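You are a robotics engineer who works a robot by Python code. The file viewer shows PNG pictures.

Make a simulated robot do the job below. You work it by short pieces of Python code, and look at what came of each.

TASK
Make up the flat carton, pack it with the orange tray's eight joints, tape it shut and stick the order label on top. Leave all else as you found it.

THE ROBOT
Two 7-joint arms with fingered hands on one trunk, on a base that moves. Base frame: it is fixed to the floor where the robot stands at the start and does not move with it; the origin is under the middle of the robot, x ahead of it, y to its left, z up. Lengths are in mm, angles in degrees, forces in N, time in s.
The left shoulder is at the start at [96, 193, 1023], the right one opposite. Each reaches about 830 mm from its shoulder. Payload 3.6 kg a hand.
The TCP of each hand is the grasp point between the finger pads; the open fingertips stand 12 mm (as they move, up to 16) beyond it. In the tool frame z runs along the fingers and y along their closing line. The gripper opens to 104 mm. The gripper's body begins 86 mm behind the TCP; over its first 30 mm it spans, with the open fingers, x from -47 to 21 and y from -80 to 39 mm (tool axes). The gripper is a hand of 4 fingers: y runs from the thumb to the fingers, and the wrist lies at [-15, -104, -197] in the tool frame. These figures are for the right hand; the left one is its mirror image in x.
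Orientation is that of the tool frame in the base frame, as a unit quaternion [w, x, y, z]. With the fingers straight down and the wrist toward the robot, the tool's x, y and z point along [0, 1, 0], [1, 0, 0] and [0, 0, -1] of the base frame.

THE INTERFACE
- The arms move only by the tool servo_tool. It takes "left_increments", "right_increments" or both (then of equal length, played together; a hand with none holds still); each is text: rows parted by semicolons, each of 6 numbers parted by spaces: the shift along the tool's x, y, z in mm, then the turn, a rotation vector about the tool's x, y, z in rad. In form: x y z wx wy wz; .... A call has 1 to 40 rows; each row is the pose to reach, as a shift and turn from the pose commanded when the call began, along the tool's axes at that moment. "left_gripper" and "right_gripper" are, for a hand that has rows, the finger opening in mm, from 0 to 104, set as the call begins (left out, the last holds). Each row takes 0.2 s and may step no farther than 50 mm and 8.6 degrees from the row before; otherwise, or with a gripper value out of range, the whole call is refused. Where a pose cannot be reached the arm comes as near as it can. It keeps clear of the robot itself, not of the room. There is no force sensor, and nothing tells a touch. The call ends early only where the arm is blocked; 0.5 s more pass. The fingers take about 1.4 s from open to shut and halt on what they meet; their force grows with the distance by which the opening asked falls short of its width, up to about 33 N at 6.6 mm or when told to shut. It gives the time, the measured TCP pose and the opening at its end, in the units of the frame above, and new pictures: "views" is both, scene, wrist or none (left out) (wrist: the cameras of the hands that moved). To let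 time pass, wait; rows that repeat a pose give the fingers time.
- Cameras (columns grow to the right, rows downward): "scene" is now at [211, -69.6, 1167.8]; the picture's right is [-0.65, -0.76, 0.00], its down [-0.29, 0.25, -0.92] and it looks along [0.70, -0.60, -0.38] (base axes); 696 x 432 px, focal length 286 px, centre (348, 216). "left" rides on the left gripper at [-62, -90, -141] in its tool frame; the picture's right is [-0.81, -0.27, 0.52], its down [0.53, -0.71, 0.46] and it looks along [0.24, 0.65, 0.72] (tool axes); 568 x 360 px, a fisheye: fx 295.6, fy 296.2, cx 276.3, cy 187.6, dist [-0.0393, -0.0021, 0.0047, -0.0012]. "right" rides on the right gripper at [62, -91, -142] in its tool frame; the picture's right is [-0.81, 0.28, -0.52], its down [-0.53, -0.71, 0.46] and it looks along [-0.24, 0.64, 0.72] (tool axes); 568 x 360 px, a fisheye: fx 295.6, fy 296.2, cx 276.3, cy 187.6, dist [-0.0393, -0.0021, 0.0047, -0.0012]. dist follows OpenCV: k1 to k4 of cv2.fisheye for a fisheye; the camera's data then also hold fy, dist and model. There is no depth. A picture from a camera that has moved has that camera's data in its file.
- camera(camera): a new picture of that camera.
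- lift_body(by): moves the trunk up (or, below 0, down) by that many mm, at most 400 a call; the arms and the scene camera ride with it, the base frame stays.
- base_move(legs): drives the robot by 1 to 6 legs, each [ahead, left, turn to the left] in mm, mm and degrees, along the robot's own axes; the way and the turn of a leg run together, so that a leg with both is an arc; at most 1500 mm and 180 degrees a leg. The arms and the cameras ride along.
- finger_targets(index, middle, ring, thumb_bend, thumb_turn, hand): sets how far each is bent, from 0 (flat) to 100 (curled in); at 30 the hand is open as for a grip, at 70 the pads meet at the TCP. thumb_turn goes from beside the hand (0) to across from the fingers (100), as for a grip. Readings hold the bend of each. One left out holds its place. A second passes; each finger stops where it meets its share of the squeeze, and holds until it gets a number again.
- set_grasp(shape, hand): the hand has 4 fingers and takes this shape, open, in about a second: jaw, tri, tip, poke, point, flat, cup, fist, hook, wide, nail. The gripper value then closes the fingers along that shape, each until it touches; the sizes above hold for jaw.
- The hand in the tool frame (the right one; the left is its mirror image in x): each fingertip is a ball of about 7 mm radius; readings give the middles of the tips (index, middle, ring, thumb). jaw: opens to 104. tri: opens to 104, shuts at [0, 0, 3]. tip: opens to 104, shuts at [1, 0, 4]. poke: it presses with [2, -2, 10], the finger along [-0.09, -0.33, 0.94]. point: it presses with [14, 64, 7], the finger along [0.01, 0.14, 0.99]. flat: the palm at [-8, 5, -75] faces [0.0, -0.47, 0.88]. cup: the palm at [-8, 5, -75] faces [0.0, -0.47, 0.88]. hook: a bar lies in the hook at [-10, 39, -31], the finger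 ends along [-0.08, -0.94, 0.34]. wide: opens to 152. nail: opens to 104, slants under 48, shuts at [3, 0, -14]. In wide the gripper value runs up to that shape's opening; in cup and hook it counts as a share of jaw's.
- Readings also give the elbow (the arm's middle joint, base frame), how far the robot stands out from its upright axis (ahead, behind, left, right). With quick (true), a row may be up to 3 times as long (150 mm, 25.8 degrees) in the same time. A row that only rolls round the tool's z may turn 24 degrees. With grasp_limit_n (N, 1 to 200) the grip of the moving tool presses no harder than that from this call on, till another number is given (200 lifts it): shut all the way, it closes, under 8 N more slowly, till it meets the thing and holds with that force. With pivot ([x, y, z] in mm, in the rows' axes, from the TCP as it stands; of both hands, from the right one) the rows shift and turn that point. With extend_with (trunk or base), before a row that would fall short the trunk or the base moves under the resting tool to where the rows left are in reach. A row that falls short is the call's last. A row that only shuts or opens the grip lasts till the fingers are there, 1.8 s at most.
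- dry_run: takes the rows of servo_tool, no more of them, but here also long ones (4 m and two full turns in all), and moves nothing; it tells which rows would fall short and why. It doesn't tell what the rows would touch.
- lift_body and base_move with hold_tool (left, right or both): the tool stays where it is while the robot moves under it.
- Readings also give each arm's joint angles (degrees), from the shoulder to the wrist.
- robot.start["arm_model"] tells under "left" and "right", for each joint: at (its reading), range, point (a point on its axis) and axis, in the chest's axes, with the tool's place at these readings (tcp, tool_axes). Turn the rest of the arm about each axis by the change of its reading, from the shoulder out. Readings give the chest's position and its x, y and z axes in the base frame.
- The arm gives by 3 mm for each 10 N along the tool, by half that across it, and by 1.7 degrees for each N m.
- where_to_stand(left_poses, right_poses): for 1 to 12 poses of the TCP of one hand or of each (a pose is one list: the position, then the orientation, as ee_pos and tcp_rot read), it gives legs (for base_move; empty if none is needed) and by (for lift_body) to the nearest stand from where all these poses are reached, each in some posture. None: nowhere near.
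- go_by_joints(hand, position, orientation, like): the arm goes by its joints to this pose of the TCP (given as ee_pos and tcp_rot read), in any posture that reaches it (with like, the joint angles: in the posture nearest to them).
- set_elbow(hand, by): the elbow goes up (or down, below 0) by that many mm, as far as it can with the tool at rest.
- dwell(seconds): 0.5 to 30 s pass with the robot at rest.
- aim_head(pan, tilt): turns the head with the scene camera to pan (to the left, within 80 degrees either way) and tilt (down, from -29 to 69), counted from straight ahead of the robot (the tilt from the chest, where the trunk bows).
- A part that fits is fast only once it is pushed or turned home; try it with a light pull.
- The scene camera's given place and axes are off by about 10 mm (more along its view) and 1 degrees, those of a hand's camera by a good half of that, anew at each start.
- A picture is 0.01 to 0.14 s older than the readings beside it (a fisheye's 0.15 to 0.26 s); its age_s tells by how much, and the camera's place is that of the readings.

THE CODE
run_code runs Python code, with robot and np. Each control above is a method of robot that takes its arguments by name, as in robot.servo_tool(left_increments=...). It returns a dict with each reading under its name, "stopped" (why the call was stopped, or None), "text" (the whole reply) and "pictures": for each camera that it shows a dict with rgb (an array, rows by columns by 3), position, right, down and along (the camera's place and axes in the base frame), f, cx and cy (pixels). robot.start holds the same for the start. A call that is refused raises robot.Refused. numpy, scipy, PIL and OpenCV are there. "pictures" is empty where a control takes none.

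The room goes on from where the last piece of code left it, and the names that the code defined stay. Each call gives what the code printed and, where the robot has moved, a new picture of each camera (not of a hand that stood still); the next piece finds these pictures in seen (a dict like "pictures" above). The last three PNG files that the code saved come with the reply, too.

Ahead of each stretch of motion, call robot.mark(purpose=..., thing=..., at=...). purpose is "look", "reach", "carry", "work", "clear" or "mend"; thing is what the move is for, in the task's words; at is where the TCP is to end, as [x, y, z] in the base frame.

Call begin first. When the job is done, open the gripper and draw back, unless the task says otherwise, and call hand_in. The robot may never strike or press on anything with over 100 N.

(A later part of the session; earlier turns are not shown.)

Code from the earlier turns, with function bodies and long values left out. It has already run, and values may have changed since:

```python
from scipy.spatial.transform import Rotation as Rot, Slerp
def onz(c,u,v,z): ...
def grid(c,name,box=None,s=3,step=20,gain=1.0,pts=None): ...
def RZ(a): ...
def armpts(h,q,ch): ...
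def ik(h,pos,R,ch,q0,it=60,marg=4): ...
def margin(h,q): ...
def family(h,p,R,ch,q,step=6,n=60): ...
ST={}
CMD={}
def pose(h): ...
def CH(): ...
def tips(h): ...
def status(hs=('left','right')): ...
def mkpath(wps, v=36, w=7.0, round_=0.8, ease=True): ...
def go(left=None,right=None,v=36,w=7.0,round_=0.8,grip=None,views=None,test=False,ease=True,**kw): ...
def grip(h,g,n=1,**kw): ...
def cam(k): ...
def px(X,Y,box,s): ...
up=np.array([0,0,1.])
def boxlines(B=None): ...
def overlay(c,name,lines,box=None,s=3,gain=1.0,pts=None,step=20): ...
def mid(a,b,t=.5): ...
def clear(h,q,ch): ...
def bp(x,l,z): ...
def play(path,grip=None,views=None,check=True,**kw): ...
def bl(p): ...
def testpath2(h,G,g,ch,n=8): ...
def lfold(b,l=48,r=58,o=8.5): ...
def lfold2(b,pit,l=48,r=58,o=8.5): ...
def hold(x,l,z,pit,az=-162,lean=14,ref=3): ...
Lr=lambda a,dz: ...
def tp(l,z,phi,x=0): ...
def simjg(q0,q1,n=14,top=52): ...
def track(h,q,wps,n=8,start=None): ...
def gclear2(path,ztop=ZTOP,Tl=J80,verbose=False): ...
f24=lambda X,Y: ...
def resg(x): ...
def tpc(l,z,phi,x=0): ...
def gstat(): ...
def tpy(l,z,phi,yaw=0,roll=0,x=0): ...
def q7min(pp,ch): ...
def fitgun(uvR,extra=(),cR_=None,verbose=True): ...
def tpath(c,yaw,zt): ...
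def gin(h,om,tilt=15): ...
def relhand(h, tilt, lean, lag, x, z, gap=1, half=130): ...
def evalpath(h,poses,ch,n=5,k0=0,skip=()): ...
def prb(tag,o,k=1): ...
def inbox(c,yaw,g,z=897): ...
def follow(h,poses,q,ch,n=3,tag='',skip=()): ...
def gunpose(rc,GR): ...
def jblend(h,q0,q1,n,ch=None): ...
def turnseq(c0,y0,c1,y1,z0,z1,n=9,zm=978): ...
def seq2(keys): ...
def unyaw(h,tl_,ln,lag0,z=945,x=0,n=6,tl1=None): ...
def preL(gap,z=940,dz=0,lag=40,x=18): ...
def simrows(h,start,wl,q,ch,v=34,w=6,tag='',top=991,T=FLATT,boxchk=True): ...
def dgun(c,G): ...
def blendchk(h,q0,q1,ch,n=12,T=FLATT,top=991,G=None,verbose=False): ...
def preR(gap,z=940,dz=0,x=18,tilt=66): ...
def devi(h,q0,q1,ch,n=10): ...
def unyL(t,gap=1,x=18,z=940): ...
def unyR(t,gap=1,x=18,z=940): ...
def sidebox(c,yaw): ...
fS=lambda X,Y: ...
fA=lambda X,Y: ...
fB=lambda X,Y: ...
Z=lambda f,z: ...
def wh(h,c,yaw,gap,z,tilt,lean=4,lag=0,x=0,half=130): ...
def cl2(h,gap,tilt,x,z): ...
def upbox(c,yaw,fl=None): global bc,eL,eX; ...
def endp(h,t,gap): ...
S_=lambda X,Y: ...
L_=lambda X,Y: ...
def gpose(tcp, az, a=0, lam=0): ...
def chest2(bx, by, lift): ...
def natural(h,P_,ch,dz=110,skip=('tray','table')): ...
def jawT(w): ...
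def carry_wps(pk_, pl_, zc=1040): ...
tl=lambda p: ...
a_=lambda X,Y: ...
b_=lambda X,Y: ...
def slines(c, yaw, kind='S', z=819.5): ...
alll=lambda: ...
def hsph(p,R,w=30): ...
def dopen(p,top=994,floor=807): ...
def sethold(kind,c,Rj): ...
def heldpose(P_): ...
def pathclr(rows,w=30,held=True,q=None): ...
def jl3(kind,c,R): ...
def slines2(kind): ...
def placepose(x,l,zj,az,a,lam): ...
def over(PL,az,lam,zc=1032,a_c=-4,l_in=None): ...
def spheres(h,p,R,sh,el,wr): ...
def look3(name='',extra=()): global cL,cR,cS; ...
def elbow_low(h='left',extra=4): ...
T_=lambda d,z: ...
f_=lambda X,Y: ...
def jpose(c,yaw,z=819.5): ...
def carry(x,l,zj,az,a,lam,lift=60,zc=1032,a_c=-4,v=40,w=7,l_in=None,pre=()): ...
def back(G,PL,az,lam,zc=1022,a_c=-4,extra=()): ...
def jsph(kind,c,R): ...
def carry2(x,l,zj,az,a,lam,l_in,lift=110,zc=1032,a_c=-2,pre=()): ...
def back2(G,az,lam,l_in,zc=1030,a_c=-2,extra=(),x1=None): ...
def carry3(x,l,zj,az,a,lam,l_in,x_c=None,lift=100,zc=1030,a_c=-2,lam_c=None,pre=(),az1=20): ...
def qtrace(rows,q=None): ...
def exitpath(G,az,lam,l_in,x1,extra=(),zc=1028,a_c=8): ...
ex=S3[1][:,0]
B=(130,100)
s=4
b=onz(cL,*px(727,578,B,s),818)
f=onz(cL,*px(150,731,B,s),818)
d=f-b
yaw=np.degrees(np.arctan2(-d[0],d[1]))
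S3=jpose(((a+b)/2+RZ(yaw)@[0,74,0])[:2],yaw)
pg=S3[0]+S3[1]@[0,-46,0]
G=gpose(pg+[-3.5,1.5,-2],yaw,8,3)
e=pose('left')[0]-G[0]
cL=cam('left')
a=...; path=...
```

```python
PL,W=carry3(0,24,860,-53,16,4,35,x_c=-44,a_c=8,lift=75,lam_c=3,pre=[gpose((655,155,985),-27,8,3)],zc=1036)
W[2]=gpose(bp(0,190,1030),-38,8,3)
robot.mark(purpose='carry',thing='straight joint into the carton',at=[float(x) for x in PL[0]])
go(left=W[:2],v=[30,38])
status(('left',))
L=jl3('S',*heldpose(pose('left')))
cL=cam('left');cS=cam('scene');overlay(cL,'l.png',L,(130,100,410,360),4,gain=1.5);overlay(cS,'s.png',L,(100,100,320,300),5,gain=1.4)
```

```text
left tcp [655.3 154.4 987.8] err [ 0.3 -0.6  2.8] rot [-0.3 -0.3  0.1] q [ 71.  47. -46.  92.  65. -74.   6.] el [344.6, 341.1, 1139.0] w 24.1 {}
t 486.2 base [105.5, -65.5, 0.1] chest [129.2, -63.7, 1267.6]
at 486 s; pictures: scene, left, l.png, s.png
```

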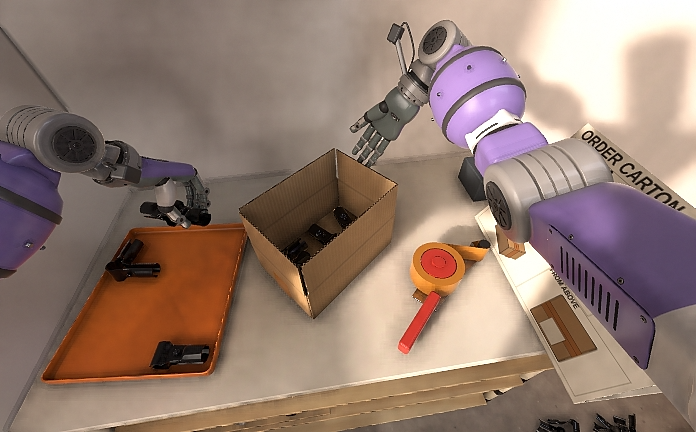

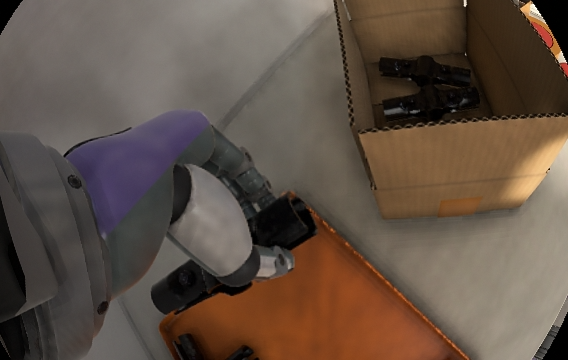

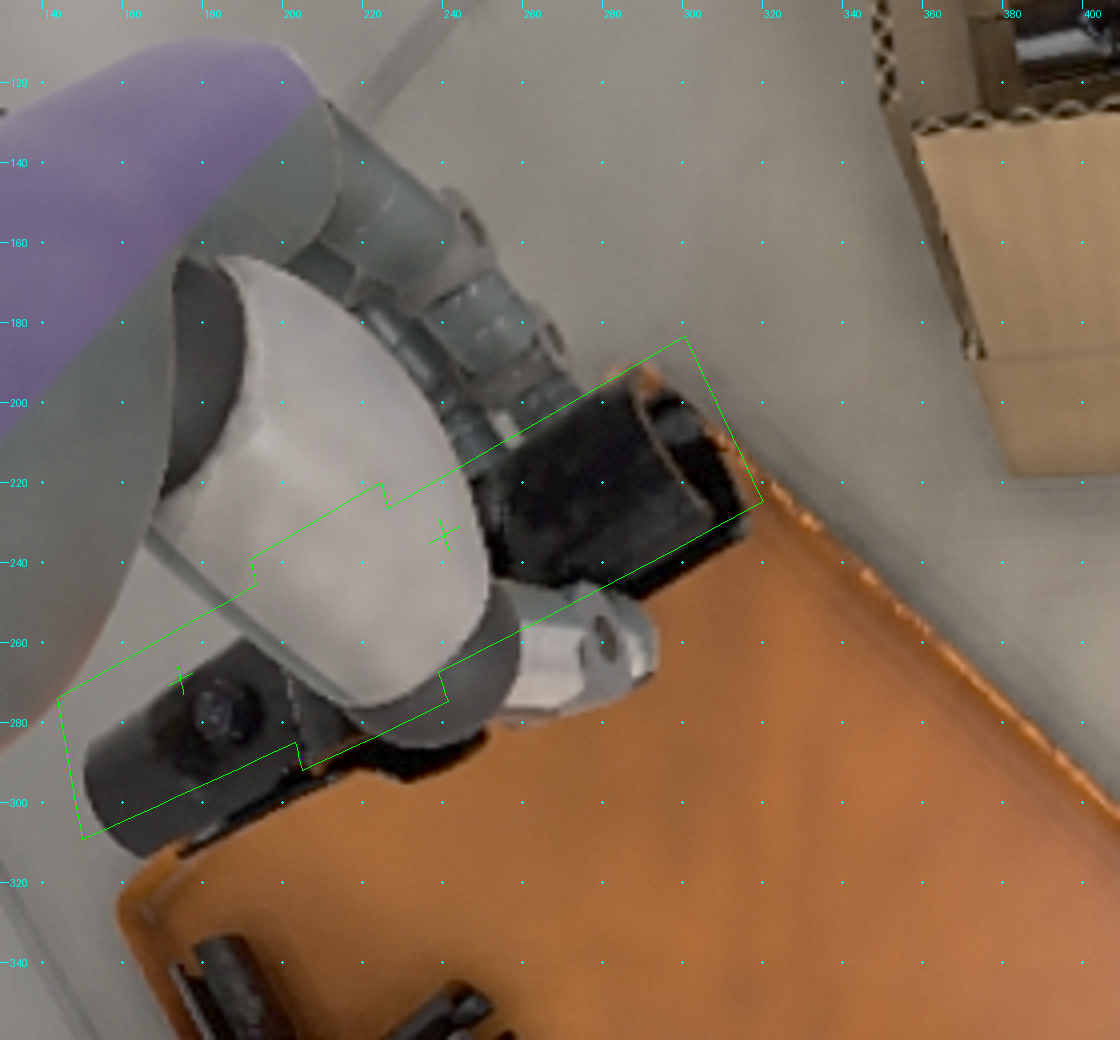

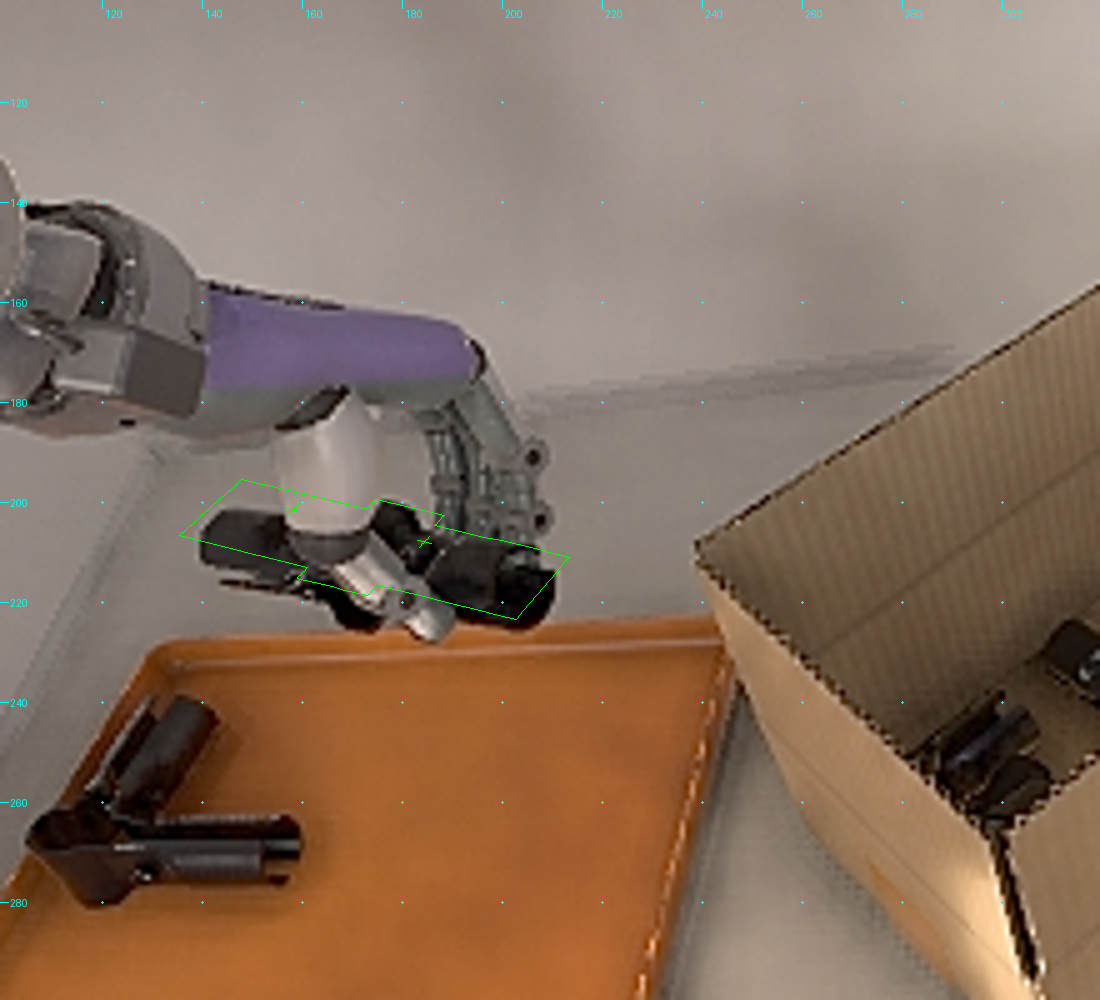

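```python
c,Rj=heldpose(pose('left'));p=pose('left')[0]
Rd=Rot.from_rotvec(-Rj[:,0]*np.radians(6.5)).as_matrix();sethold('S',p+Rd@(c-p)+Rj[:,1]*1.5,Rd@Rj)
L=jl3('S',*heldpose(pose('left')));overlay(cL,'l.png',L,(130,100,410,360),4,gain=1.5)
PL,W=carry3(0,23,858,-53,16,0,35,x_c=-45,a_c=8,lift=0,lam_c=-2,zc=1038)
W=[gpose(bp(5,190,1030),-38,8,-1)]+W[2:]
path=mkpath({'left':W},[38,38,36,32,28,16],7);print(bl(PL[0]));pathclr(path['left'],34)
c,R=heldpose(PL);print([ (bl(c+R@np.array(v))) for v in((0,-76.5,0),(0,76.5,0),(21.5,0,0),(-21.5,0,0))])
```

```text
[-47.  25. 861.]
17 rows marg 21 {'hand': (18, 'h23', 15), 'arm': (29, 'fore', 16), 'right': (117, 13), 'joint': (9, 'j', 10), 'lwall': (73, 'fore', 3), 'sill': (103, 'fore', 2)} [ 71.  14. -68.  78.  52. -72.   3.]
[array([-76.,  24., 863.]), array([ 76.,  22., 853.]), array([ -1.,   2., 855.]), array([  1.,  44., 861.])]
at 486 s; pictures: l.png
```

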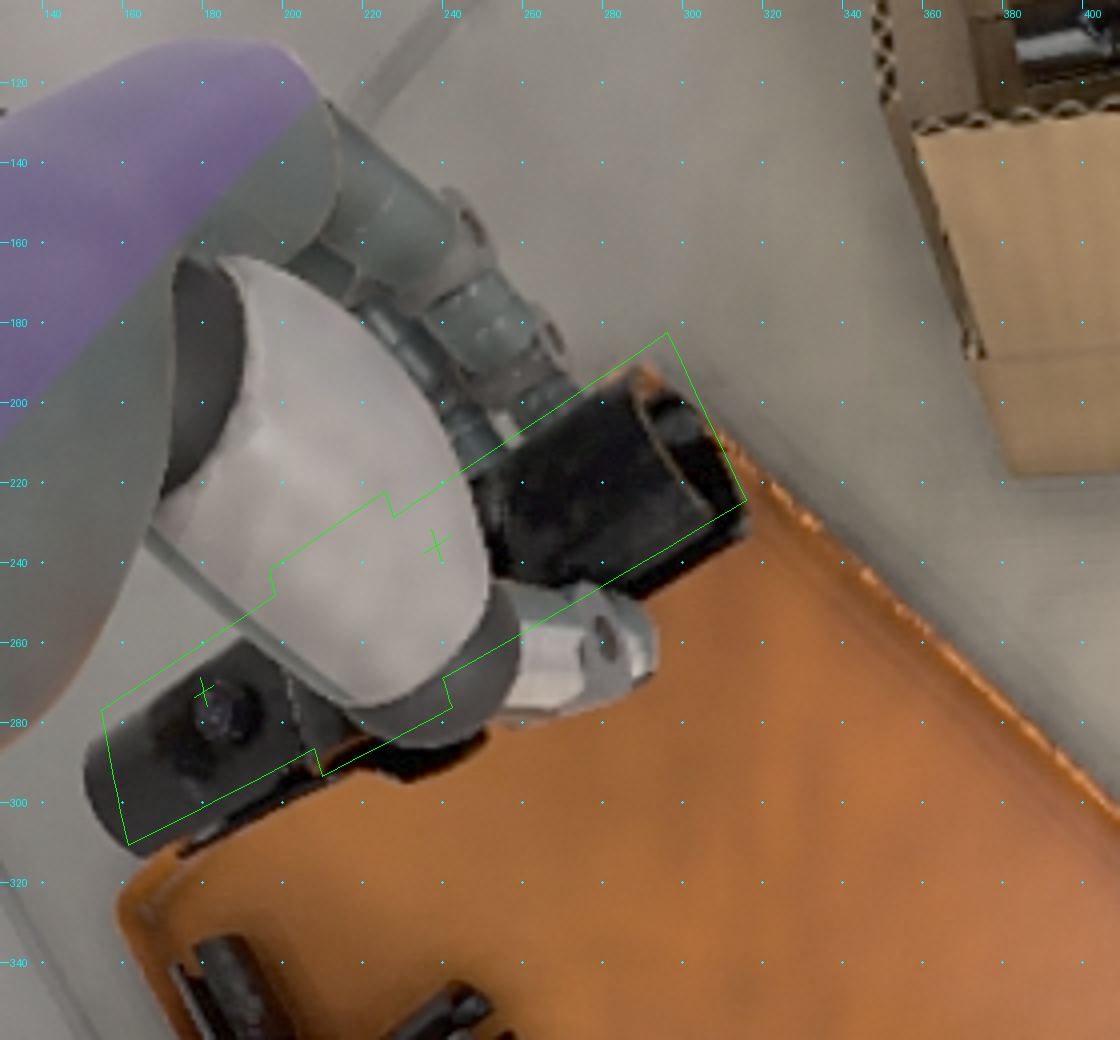

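```python
robot.mark(purpose='carry',thing='straight joint into the carton',at=[float(x) for x in PL[0]])
play(path)
status(('left',));print(bl(pose('left')[0]),[bl(t) for t in tips('left')])
look3(extra=jl3('S',*heldpose(pose('left'))))
```

```text
left tcp [597.3 -91.8 862.3] err [-0.7 -0.4  1.4] rot [ 0.1  0.  -0.3] q [ 71.  15. -68.  79.  52. -72.   3.] el [400.9, 180.8, 1084.1] w 24.1 {}
t 489.8 base [105.5, -65.5, 0.1] chest [129.5, -63.8, 1267.1]
[-47.  25. 862.] [array([-55.,   8., 853.]), array([-37.,   6., 853.]), array([-21.,   0., 856.]), array([-47.,  45., 866.])]
at 490 s; pictures: scene, left, s.png, r.png, l.png
```

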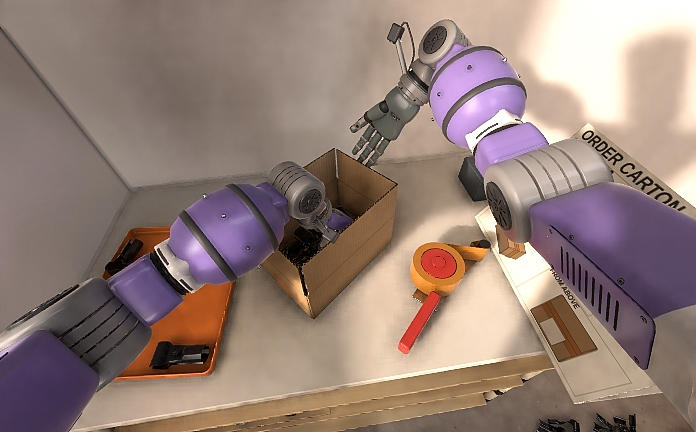

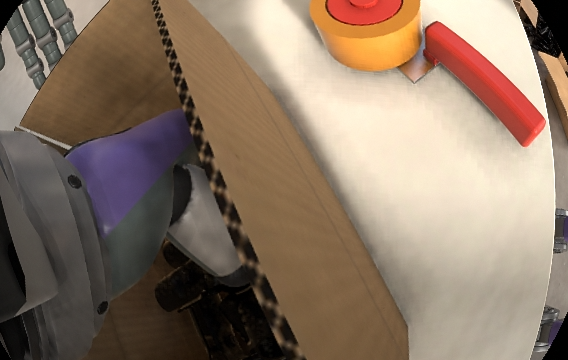

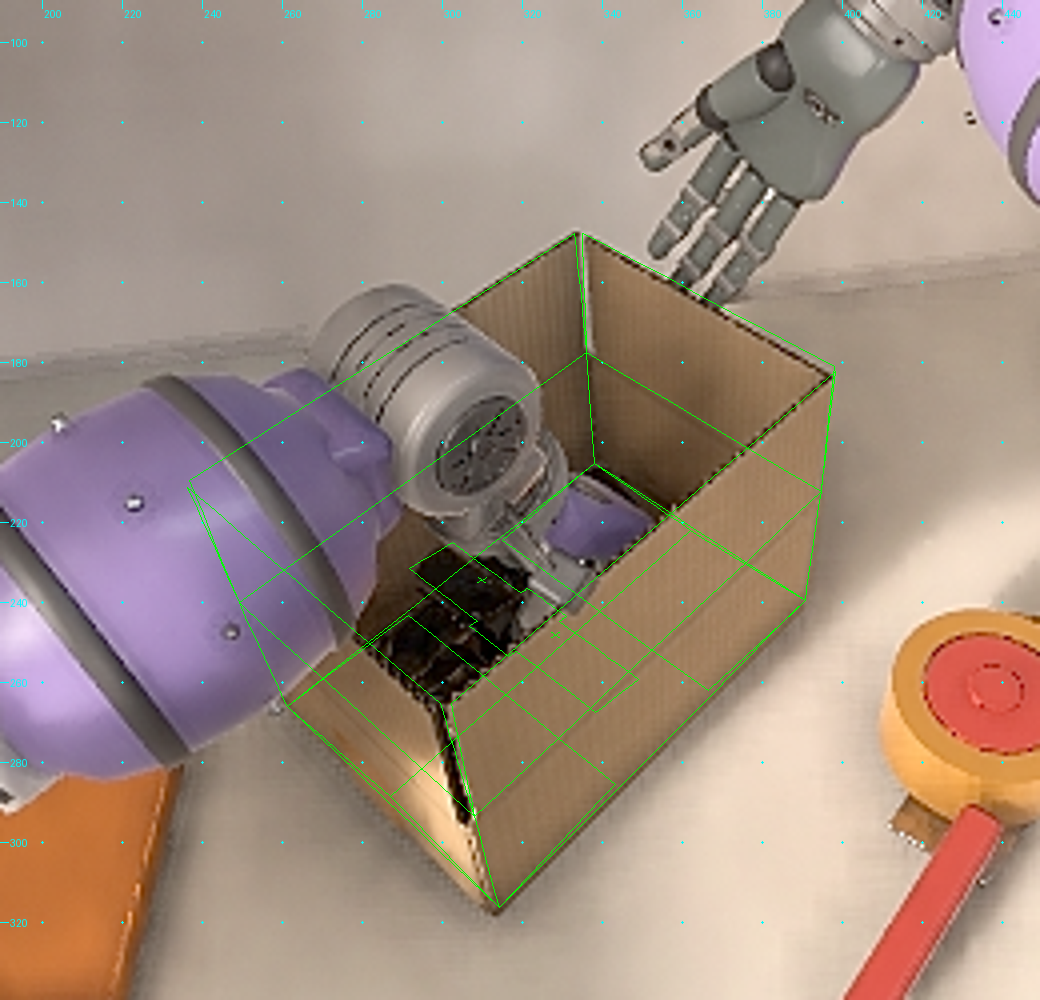

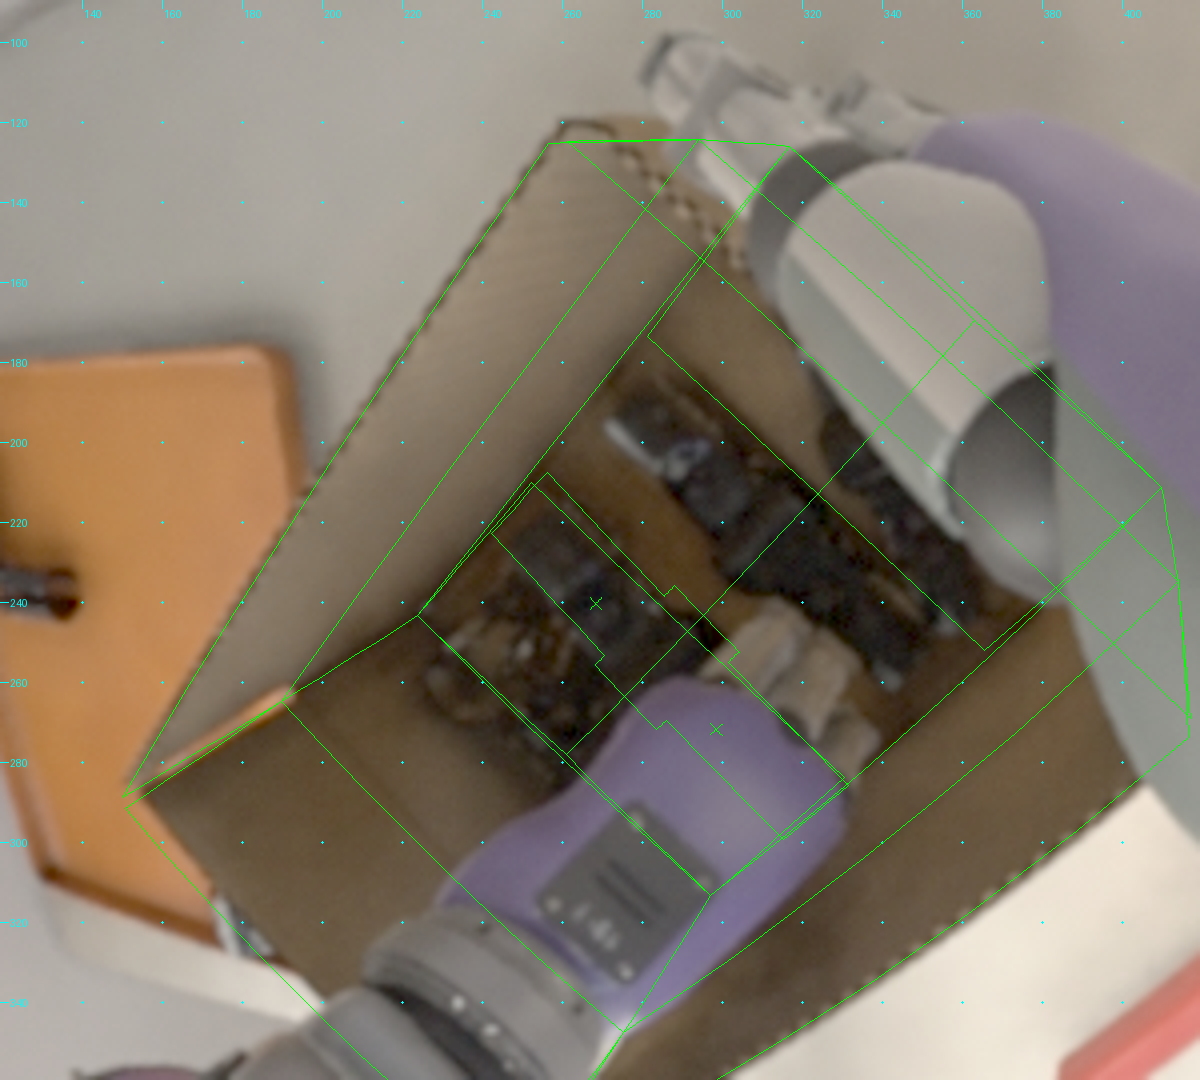

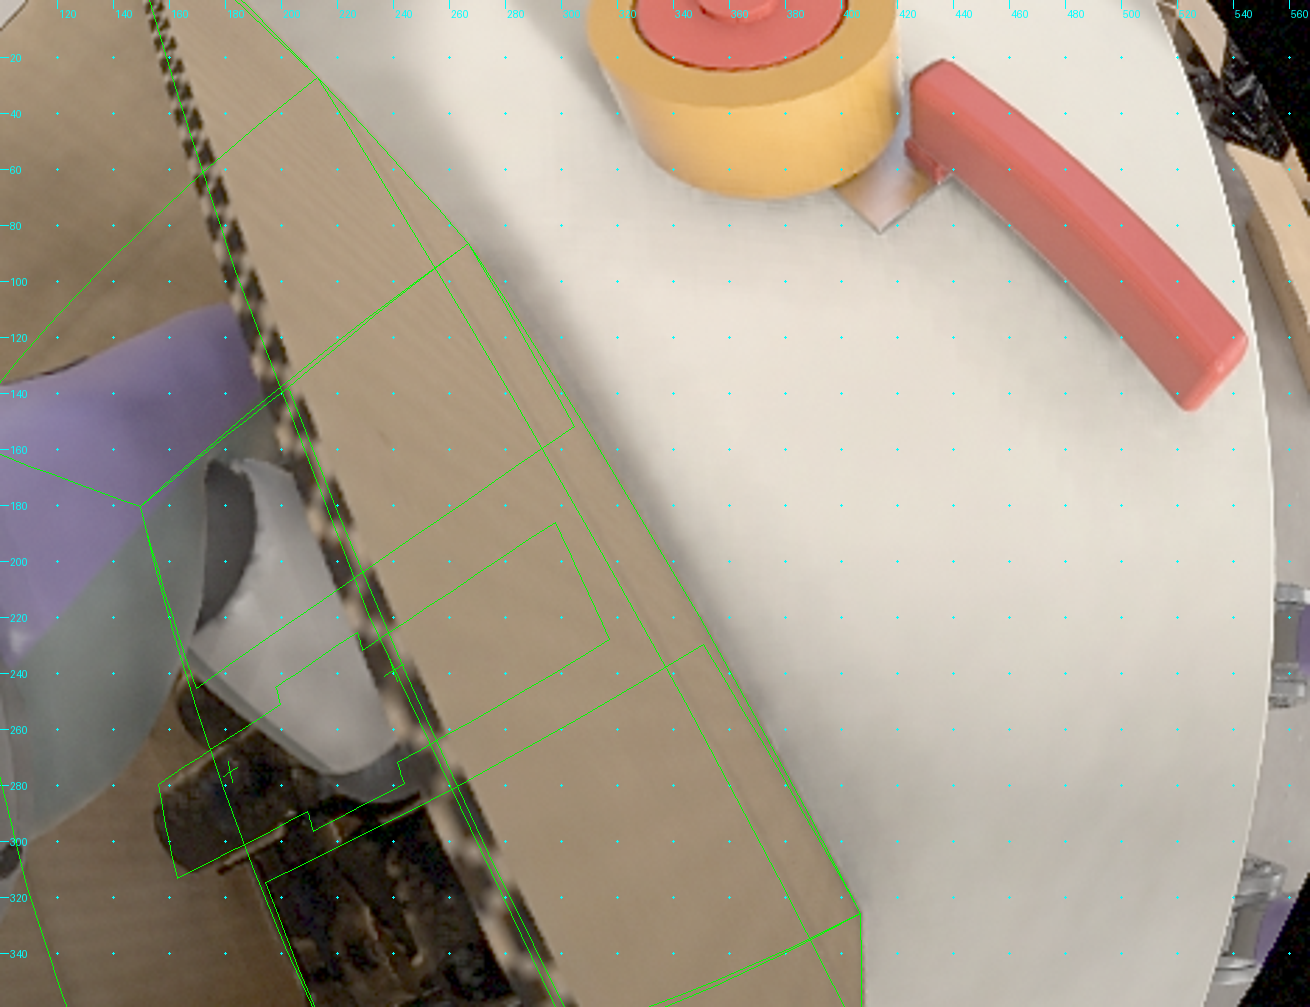

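```python
robot.mark(purpose='clear',thing='straight joint in the carton',at=[float(x) for x in PL[0]-up*3])
P1=(PL[0]-up*3,PL[1])
play({'left':[P1,P1]},grip={'left':41})
print(ST['left_grip_width'],pose('left')[0]-P1[0])
cS=cam('scene');grid(cS,'s.png',(80,200,220,340),7,gain=1.4)
E=gpose((590,200,965),-12,10,0)
W=back2(E,-53,0,36,zc=1028,a_c=8,x1=-25,extra=[gpose(bp(5,195,1010),-30,8,0)])
path=mkpath({'left':W},[24,36,40,40,40,36],7);qE=pathclr(path['left'],44,held=False)
F=family('left',*E,CH(),qE,step=10,n=22)
for f in F[22:]: print(np.round(f),np.round(armpts('left',f,CH())[3]),{k:v for k,v in clear('left',f,CH()).items() if v[0]<80},round(margin('left',f)))
```

```text
33.0 [-1.8 -0.2  2.1]
15 rows marg 21 {'hand': (11, 'h0', 8), 'arm': (31, 'fore', 0), 'right': (116, 1), 'lwall': (42, 'fore', 14), 'sill': (83, 'fore', 12)} [ 61.  59. -45. 108.  57. -74.  27.]
[  42.   24.   -0.  108.   30. -103.   -2.] [ 290.  256. 1012.] {} 12
[  42.   19.    4.  108.   25. -106.   -7.] [ 295.  232. 1004.] {} 9
[  43.   14.    8.  108.   20. -108.  -12.] [300. 207. 998.] {} 7
[  43.    9.   12.  108.   15. -109.  -17.] [306. 183. 995.] {} 6
[  45.    4.   15.  108.   10. -110.  -23.] [312. 159. 995.] {} 5
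[  46.   -1.   19.  108.    4. -111.  -28.] [319. 135. 998.] {} 4
[  48.   -5.   23.  108.   -1. -111.  -34.] [ 326.  112. 1003.] {} 4
[  50.  -10.   27.  108.   -6. -111.  -40.] [ 334.   91. 1011.] {} 4
[  52.  -14.   32.  108.  -12. -110.  -45.] [ 341.   70. 1021.] {} 5
[  55.  -18.   36.  108.  -17. -109.  -50.] [ 349.   51. 1033.] {} 5
[  58.  -21.   41.  108.  -21. -107.  -55.] [ 356.   35. 1046.] {} 2
at 491 s; pictures: scene, left, s.png
```

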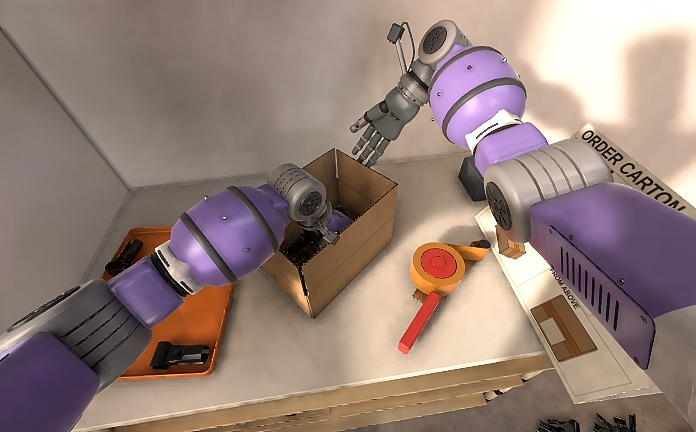

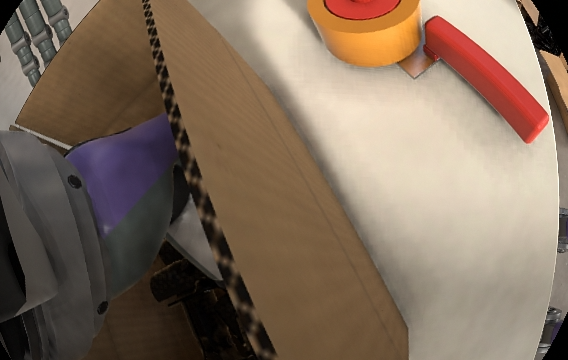

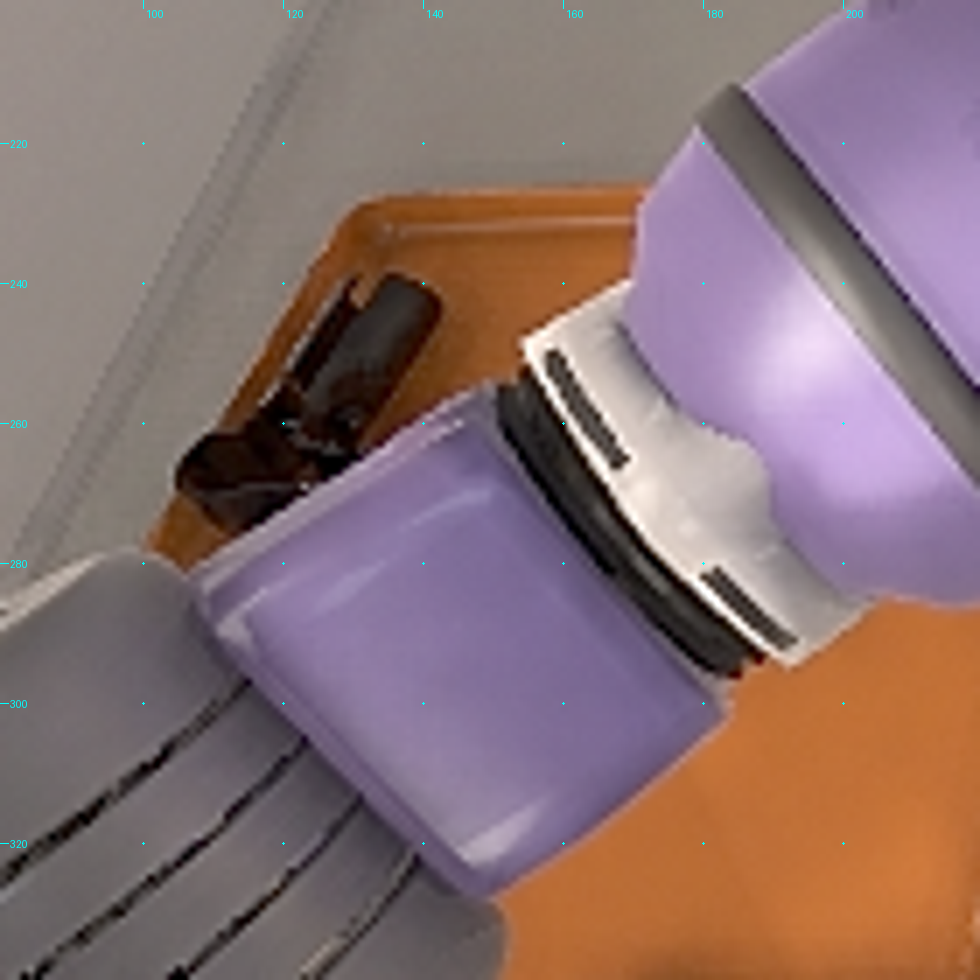

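```python
print(np.round(onz(cS,*px(215,467,(80,200),7),846)),np.round(onz(cS,*px(395,300,(80,200),7),826)))
for lam in (0,-8):
  H=gpose((671,329,905),-8,12,lam);Gp_=gpose((671,329,824),-8,12,lam)
  save=CMD['left'];CMD['left']=E;rows=mkpath({'left':[H,Gp_]},40,7)['left'];CMD['left']=save
  F=family('left',*E,CH(),qE,step=10,n=22)
  for f in [qE]+[f for f in F if armpts('left',f,CH())[3][2]<1125][::2]:
    print(lam,np.round(armpts('left',f,CH())[3]),round(margin('left',f)),end=' -> ');q=f;m=999;ms=999;mm=999
    for P_ in rows:
        q,e=ik('left',*P_,CH(),q,it=20,marg=1);c=clear('left',q,CH());m=min(m,c['lwall'][0]);ms=min(ms,c['sill'][0]);mm=min(mm,margin('left',q))
    print(np.round(q),np.round(armpts('left',q,CH())[3]),'wall',m,'sill',ms,'marg',round(mm))
```

```text
[677. 391. 846.] [755. 371. 826.]
0 [ 285.  386. 1145.] 36 -> [ 63.  44. -47.  54.  64. -54.  -9.] [ 332.  331. 1107.] wall 42 sill 82 marg 37
0 [ 282.  368. 1109.] 34 -> [ 59.  40. -34.  54.  56. -59. -12.] [ 329.  319. 1090.] wall 60 sill 60 marg 34
0 [ 281.  340. 1071.] 26 -> [ 56.  36. -22.  54.  48. -63. -16.] [ 329.  304. 1075.] wall 74 sill 56 marg 27
0 [ 283.  302. 1037.] 18 -> [ 55.  31. -11.  54.  40. -67. -20.] [ 331.  287. 1061.] wall 76 sill 79 marg 19
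0 [ 290.  256. 1012.] 12 -> [ 54.  26.   0.  54.  31. -70. -25.] [ 336.  267. 1051.] wall 76 sill 112 marg 13
0 [300. 207. 998.] 7 -> [ 55.  21.  11.  54.  22. -73. -30.] [ 343.  246. 1045.] wall 76 sill 144 marg 8
0 [312. 159. 995.] 5 -> [ 56.  16.  21.  54.  13. -74. -36.] [ 353.  224. 1043.] wall 76 sill 171 marg 5
0 [ 326.  112. 1003.] 4 -> [ 59.  11.  32.  54.   4. -75. -42.] [ 364.  204. 1046.] wall 76 sill 194 marg 5
0 [ 341.   70. 1021.] 5 -> [ 62.   7.  42.  54.  -5. -75. -47.] [ 376.  186. 1053.] wall 76 sill 212 marg 6
0 [ 356.   35. 1046.] 2 -> [ 65.   4.  51.  54. -13. -74. -53.] [ 388.  171. 1063.] wall 76 sill 222 marg 3
-8 [ 285.  386. 1145.] 36 -> [ 63.  45. -50.  61.  53. -54.   1.] [ 327.  335. 1106.] wall 43 sill 83 marg 37
-8 [ 282.  368. 1109.] 34 -> [ 58.  41. -37.  61.  46. -59.  -3.] [ 323.  322. 1086.] wall 60 sill 61 marg 34
-8 [ 281.  340. 1071.] 26 -> [ 54.  37. -26.  61.  39. -62.  -8.] [ 321.  306. 1069.] wall 87 sill 57 marg 27
-8 [ 283.  302. 1037.] 18 -> [ 52.  32. -14.  61.  32. -66. -13.] [ 321.  287. 1053.] wall 100 sill 79 marg 19
-8 [ 290.  256. 1012.] 12 -> [ 51.  26.  -4.  61.  24. -69. -19.] [ 325.  264. 1040.] wall 106 sill 111 marg 13
-8 [300. 207. 998.] 7 -> [ 51.  20.   7.  61.  16. -71. -25.] [ 331.  240. 1032.] wall 106 sill 144 marg 8
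-8 [312. 159. 995.] 5 -> [ 52.  14.  17.  61.   8. -72. -32.] [ 340.  214. 1028.] wall 106 sill 175 marg 6
-8 [ 326.  112. 1003.] 4 -> [ 55.   9.  27.  61.  -1. -73. -39.] [ 351.  189. 1030.] wall 106 sill 203 marg 5
-8 [ 341.   70. 1021.] 5 -> [ 58.   4.  38.  61.  -9. -72. -46.] [ 364.  167. 1037.] wall 106 sill 221 marg 6
-8 [ 356.   35. 1046.] 2 -> [ 62.  -0.  47.  61. -17. -71. -52.] [ 377.  148. 1048.] wall 106 sill 232 marg 3
at 491 s; pictures: none, as the robot has not moved
```

```python
H=gpose((671,330,908),-8,12,-6)
W=back2(H,-53,0,36,zc=1030,a_c=8,x1=-10,extra=[gpose(bp(75,200,1015),-30,8,-2),gpose((665,275,955),-14,10,-5)])
path=mkpath({'left':W},[24,36,40,40,40,40,34],7);pathclr(path['left'],46,held=False);qtrace(path['left'][6:])
```

```text
19 rows marg 29 {'hand': (17, 'h0', 8), 'arm': (31, 'fore', 0), 'right': (116, 1), 'lwall': (57, 'fore', 13), 'sill': (94, 'fore', 17)} [ 67.  51. -47.  71.  57. -65.   3.]
[ -10.   93. 1019.] [ 78.  31. -56. 104.  63. -86.  11.] 29 155 182
[  -5.  127. 1026.] [ 76.  38. -53. 112.  63. -85.  16.] 30 123 149
[  16.  155. 1025.] [ 73.  44. -51. 115.  63. -84.  17.] 29 98 126
[  46.  178. 1020.] [ 72.  48. -49. 114.  62. -83.  18.] 30 81 112
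[  77.  199. 1013.] [ 70.  51. -48. 112.  61. -81.  18.] 32 68 103
[ 109.  216. 1002.] [ 69.  53. -48. 108.  61. -78.  16.] 36 61 99
[141. 232. 989.] [ 68.  54. -47. 103.  60. -76.  14.] 39 57 97
[174. 248. 977.] [ 68.  54. -47.  96.  60. -74.  11.] 41 57 96
[206. 263. 964.] [ 68.  54. -47.  90.  59. -72.   9.] 43 59 97
[233. 280. 948.] [ 68.  53. -47.  83.  58. -70.   6.] 45 61 97
[252. 298. 928.] [ 68.  52. -48.  77.  58. -67.   5.] 48 64 95
[264. 310. 913.] [ 68.  52. -48.  73.  58. -65.   4.] 50 67 95
[268. 315. 908.] [ 67.  51. -48.  71.  57. -65.   3.] 50 68 95
at 491 s; pictures: none, as the robot has not moved
```

```python
robot.mark(purpose='reach',thing='corner joint in the orange tray',at=[671,330,824])
play(path,grip={'left':46})
status(('left',))
cS=cam('scene');cL=cam('left');cR=cam('right')
La=jpose((678,386),-8,824)
overlay(cL,'l.png',jl3('L',*La),(130,100,410,360),4,gain=1.5);overlay(cR,'r.png',boxlines(),(190,130,400,350),5,gain=2.2);overlay(cS,'s.png',jl3('L',*La),(40,130,420,330),3.5,gain=1.6)
```

```text
left tcp [670.9 326.9 910.1] err [-0.1 -3.1  2.1] rot [-0.4 -0.  -0.2] q [ 67.  51. -48.  72.  58. -65.   4.] el [322.5, 358.8, 1140.9] w 46.0 {'lwall': (68, 'fore')}
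t 495.3 base [105.5, -65.5, 0.1] chest [129.0, -63.8, 1267.9]
at 495 s; pictures: scene, left, l.png, r.png, s.png
```

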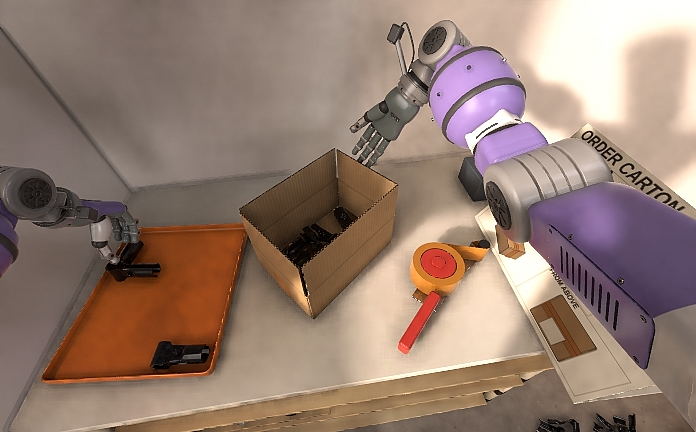

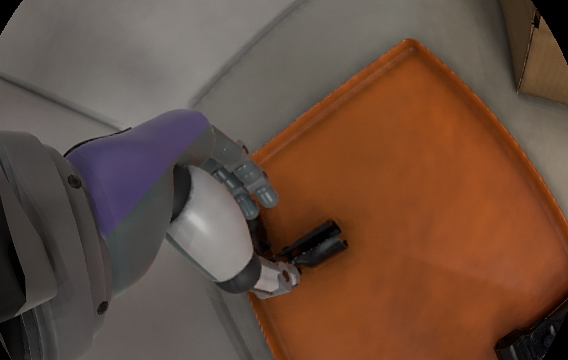

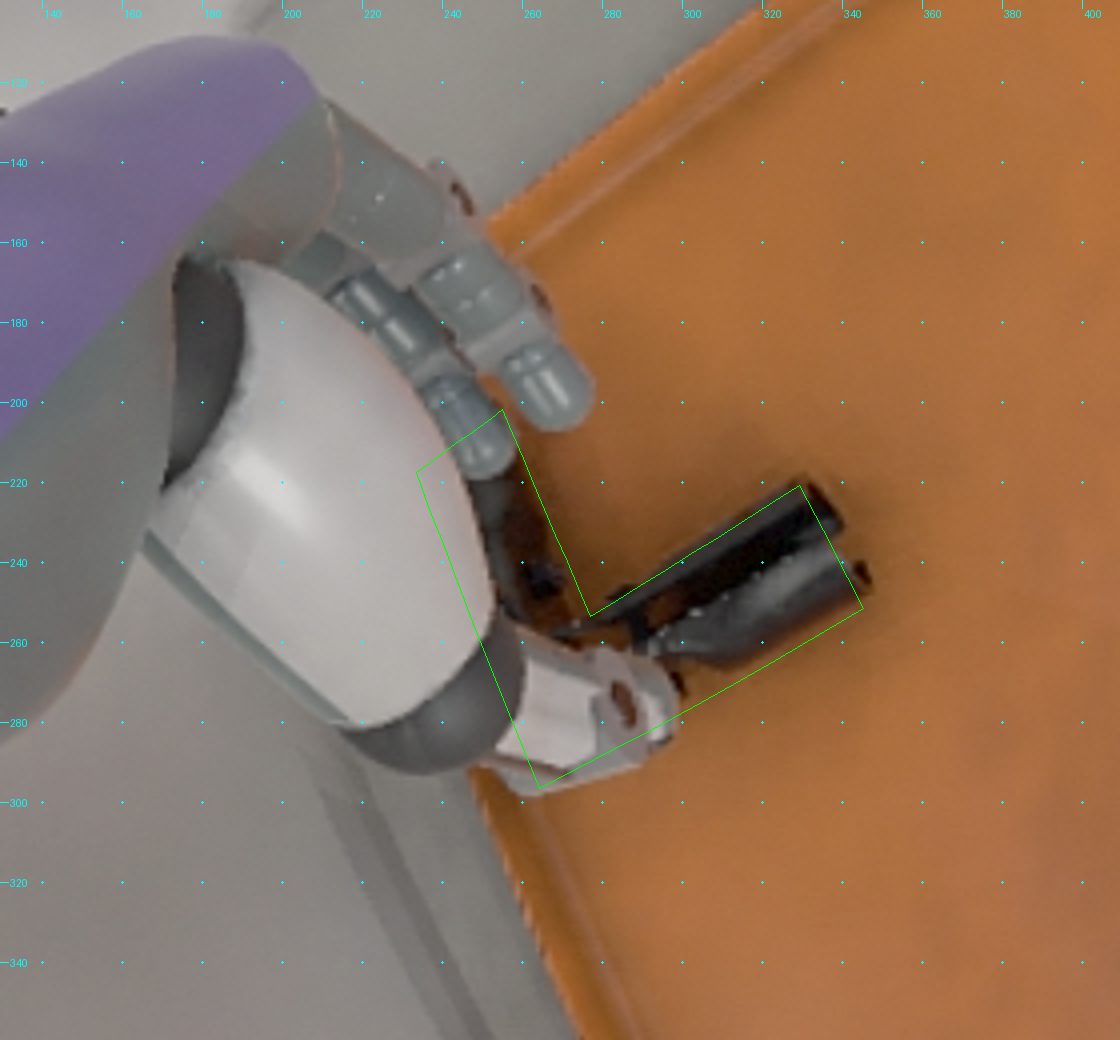

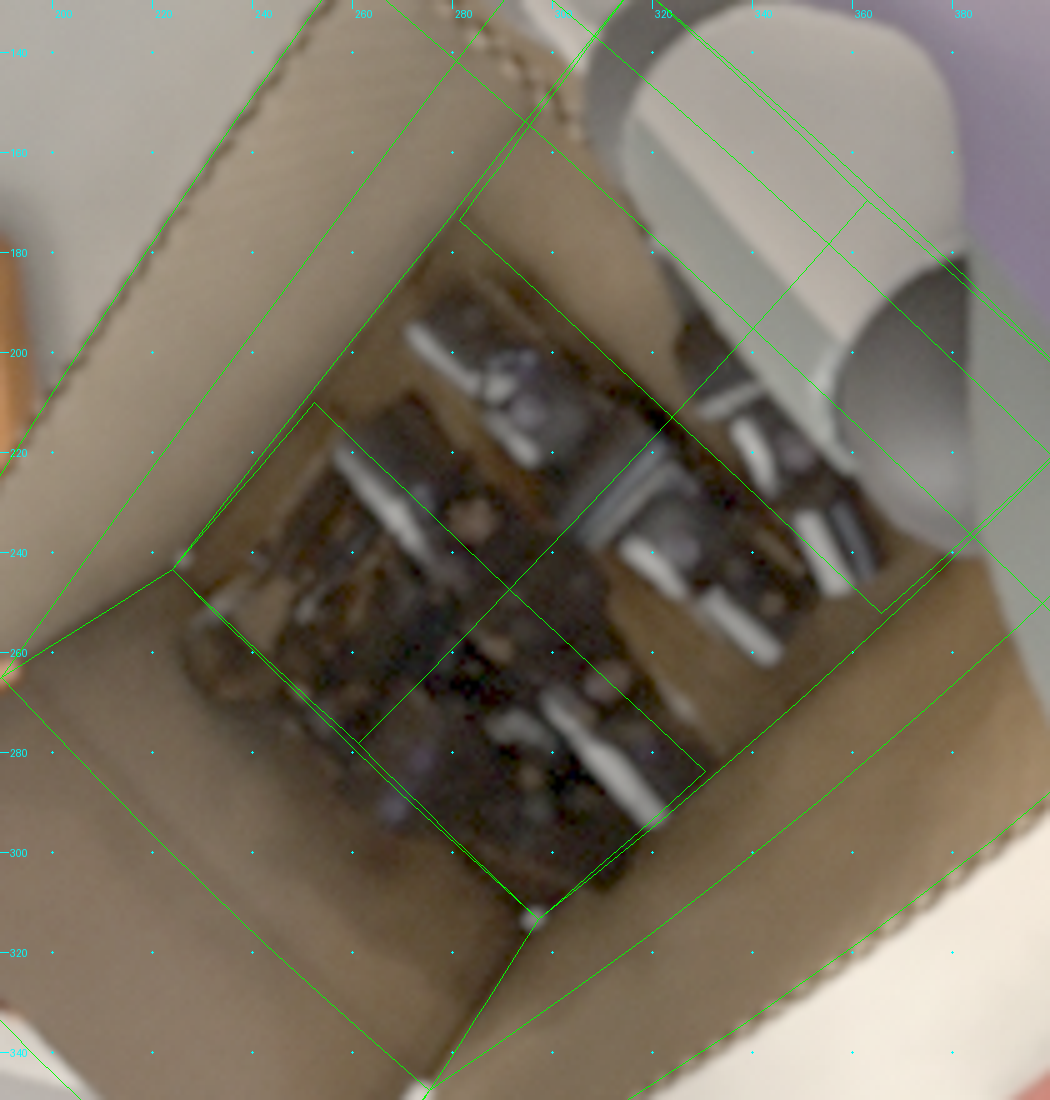

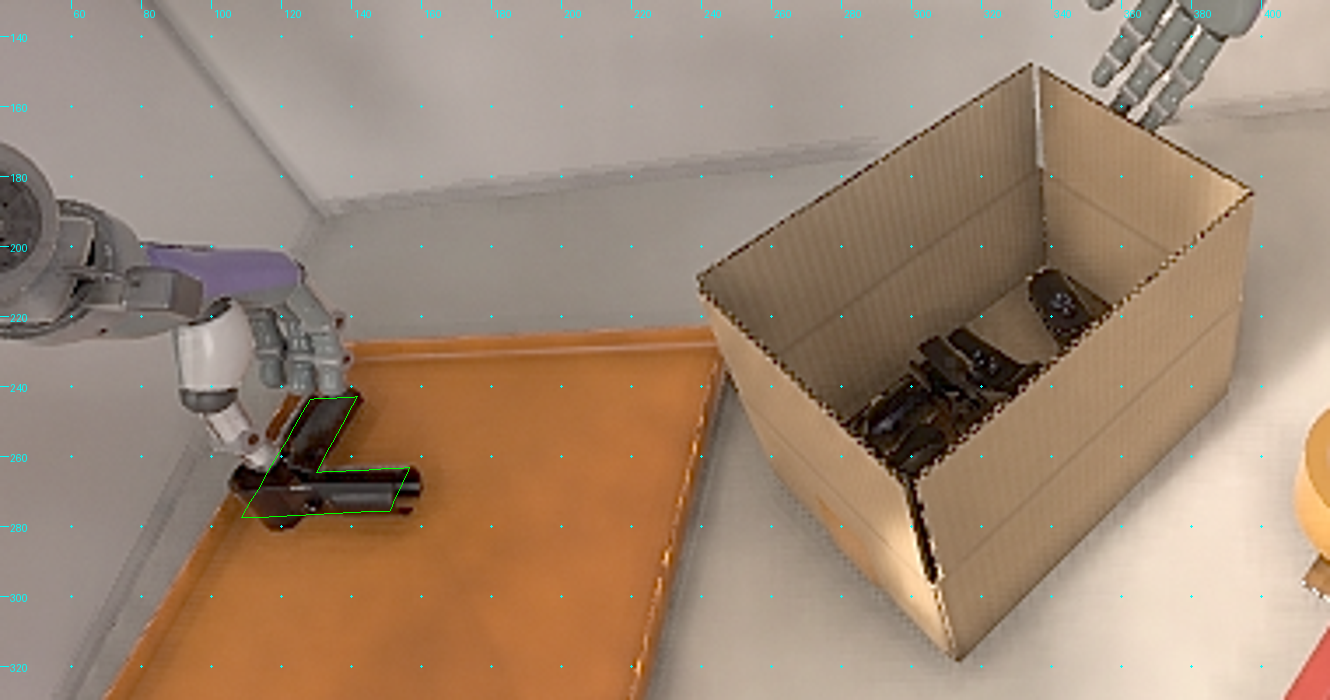

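```python
B=(130,100);s=4
a=onz(cL,*px(812,480,B,s),828);b=onz(cL,*px(868,588,B,s),820);b1=onz(cL,*px(618,592,B,s),824);b2=onz(cL,*px(678,686,B,s),824);print(a,b,b1,b2)
e_=(a+b)/2;d=(b1+b2)/2-e_;print(np.degrees(np.arctan2(-d[0],d[1])),np.linalg.norm(d[:2]))
B=(190,130);s=5
for n,(X,Y,z) in dict(S3f=(372,420,835),S3n=(688,795,852)).items(): print(n,bl(onz(cR,*px(X,Y,B,s),z)))
La=jpose((e_+RZ(-8)@[0,82,0])[:2],-8,824);print(La[0])
pg=La[0]+La[1]@[0,-57,0]
G=gpose(pg+[0,2.5,-2],-8,12,-2)
robot.mark(purpose='reach',thing='corner joint in the orange tray',at=[float(x) for x in G[0]])
if np.linalg.norm(G[0][:2]-H[0][:2])<8:
    go(left=[(G[0]+up*35,G[1]),G],v=28)
    print(pose('left')[0],tips('left'))
    e=pose('left')[0]-G[0]
    if abs(e[2])<4:
        grip('left',0,n=3,grasp_limit_n=28)
status(('left',));print(tips('left'))
cL=cam('left');overlay(cL,'l.png',jl3('L',*La),(130,100,410,360),4,gain=1.5)
```

```text
[680.7 303.7 828. ] [655.4 309.4 820. ] [691.9 358.5 824. ] [664.1 358.2 824. ]
-10.896742057283044 52.71443149822085
S3f [ 64.  13. 835.]
S3n [-79.  23. 852.]
[679.5 387.8 824. ]
[672.9 332.7 823.6] [[700.8 323.2 813.3]
 [703.2 340.1 814.4]
 [707.1 355.5 819.1]
 [642.2 337.  827.2]]
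left tcp [673.  332.9 823.8] err [ 1.5 -0.9  1.8] rot [-0.1 -0.5 -0.2] q [ 63.  45. -47.  56.  62. -54.  -7.] el [330.8, 331.5, 1108.7] w 21.9 {'tray': (36, 'palm')}
t 498.5 base [105.5, -65.5, 0.1] chest [129.0, -63.8, 1267.9]
[[688.9 325.3 816. ]
 [691.8 340.6 816.3]
 [694.7 357.5 820.2]
 [650.8 334.9 825.6]]
at 498 s; pictures: scene, left, l.png
```

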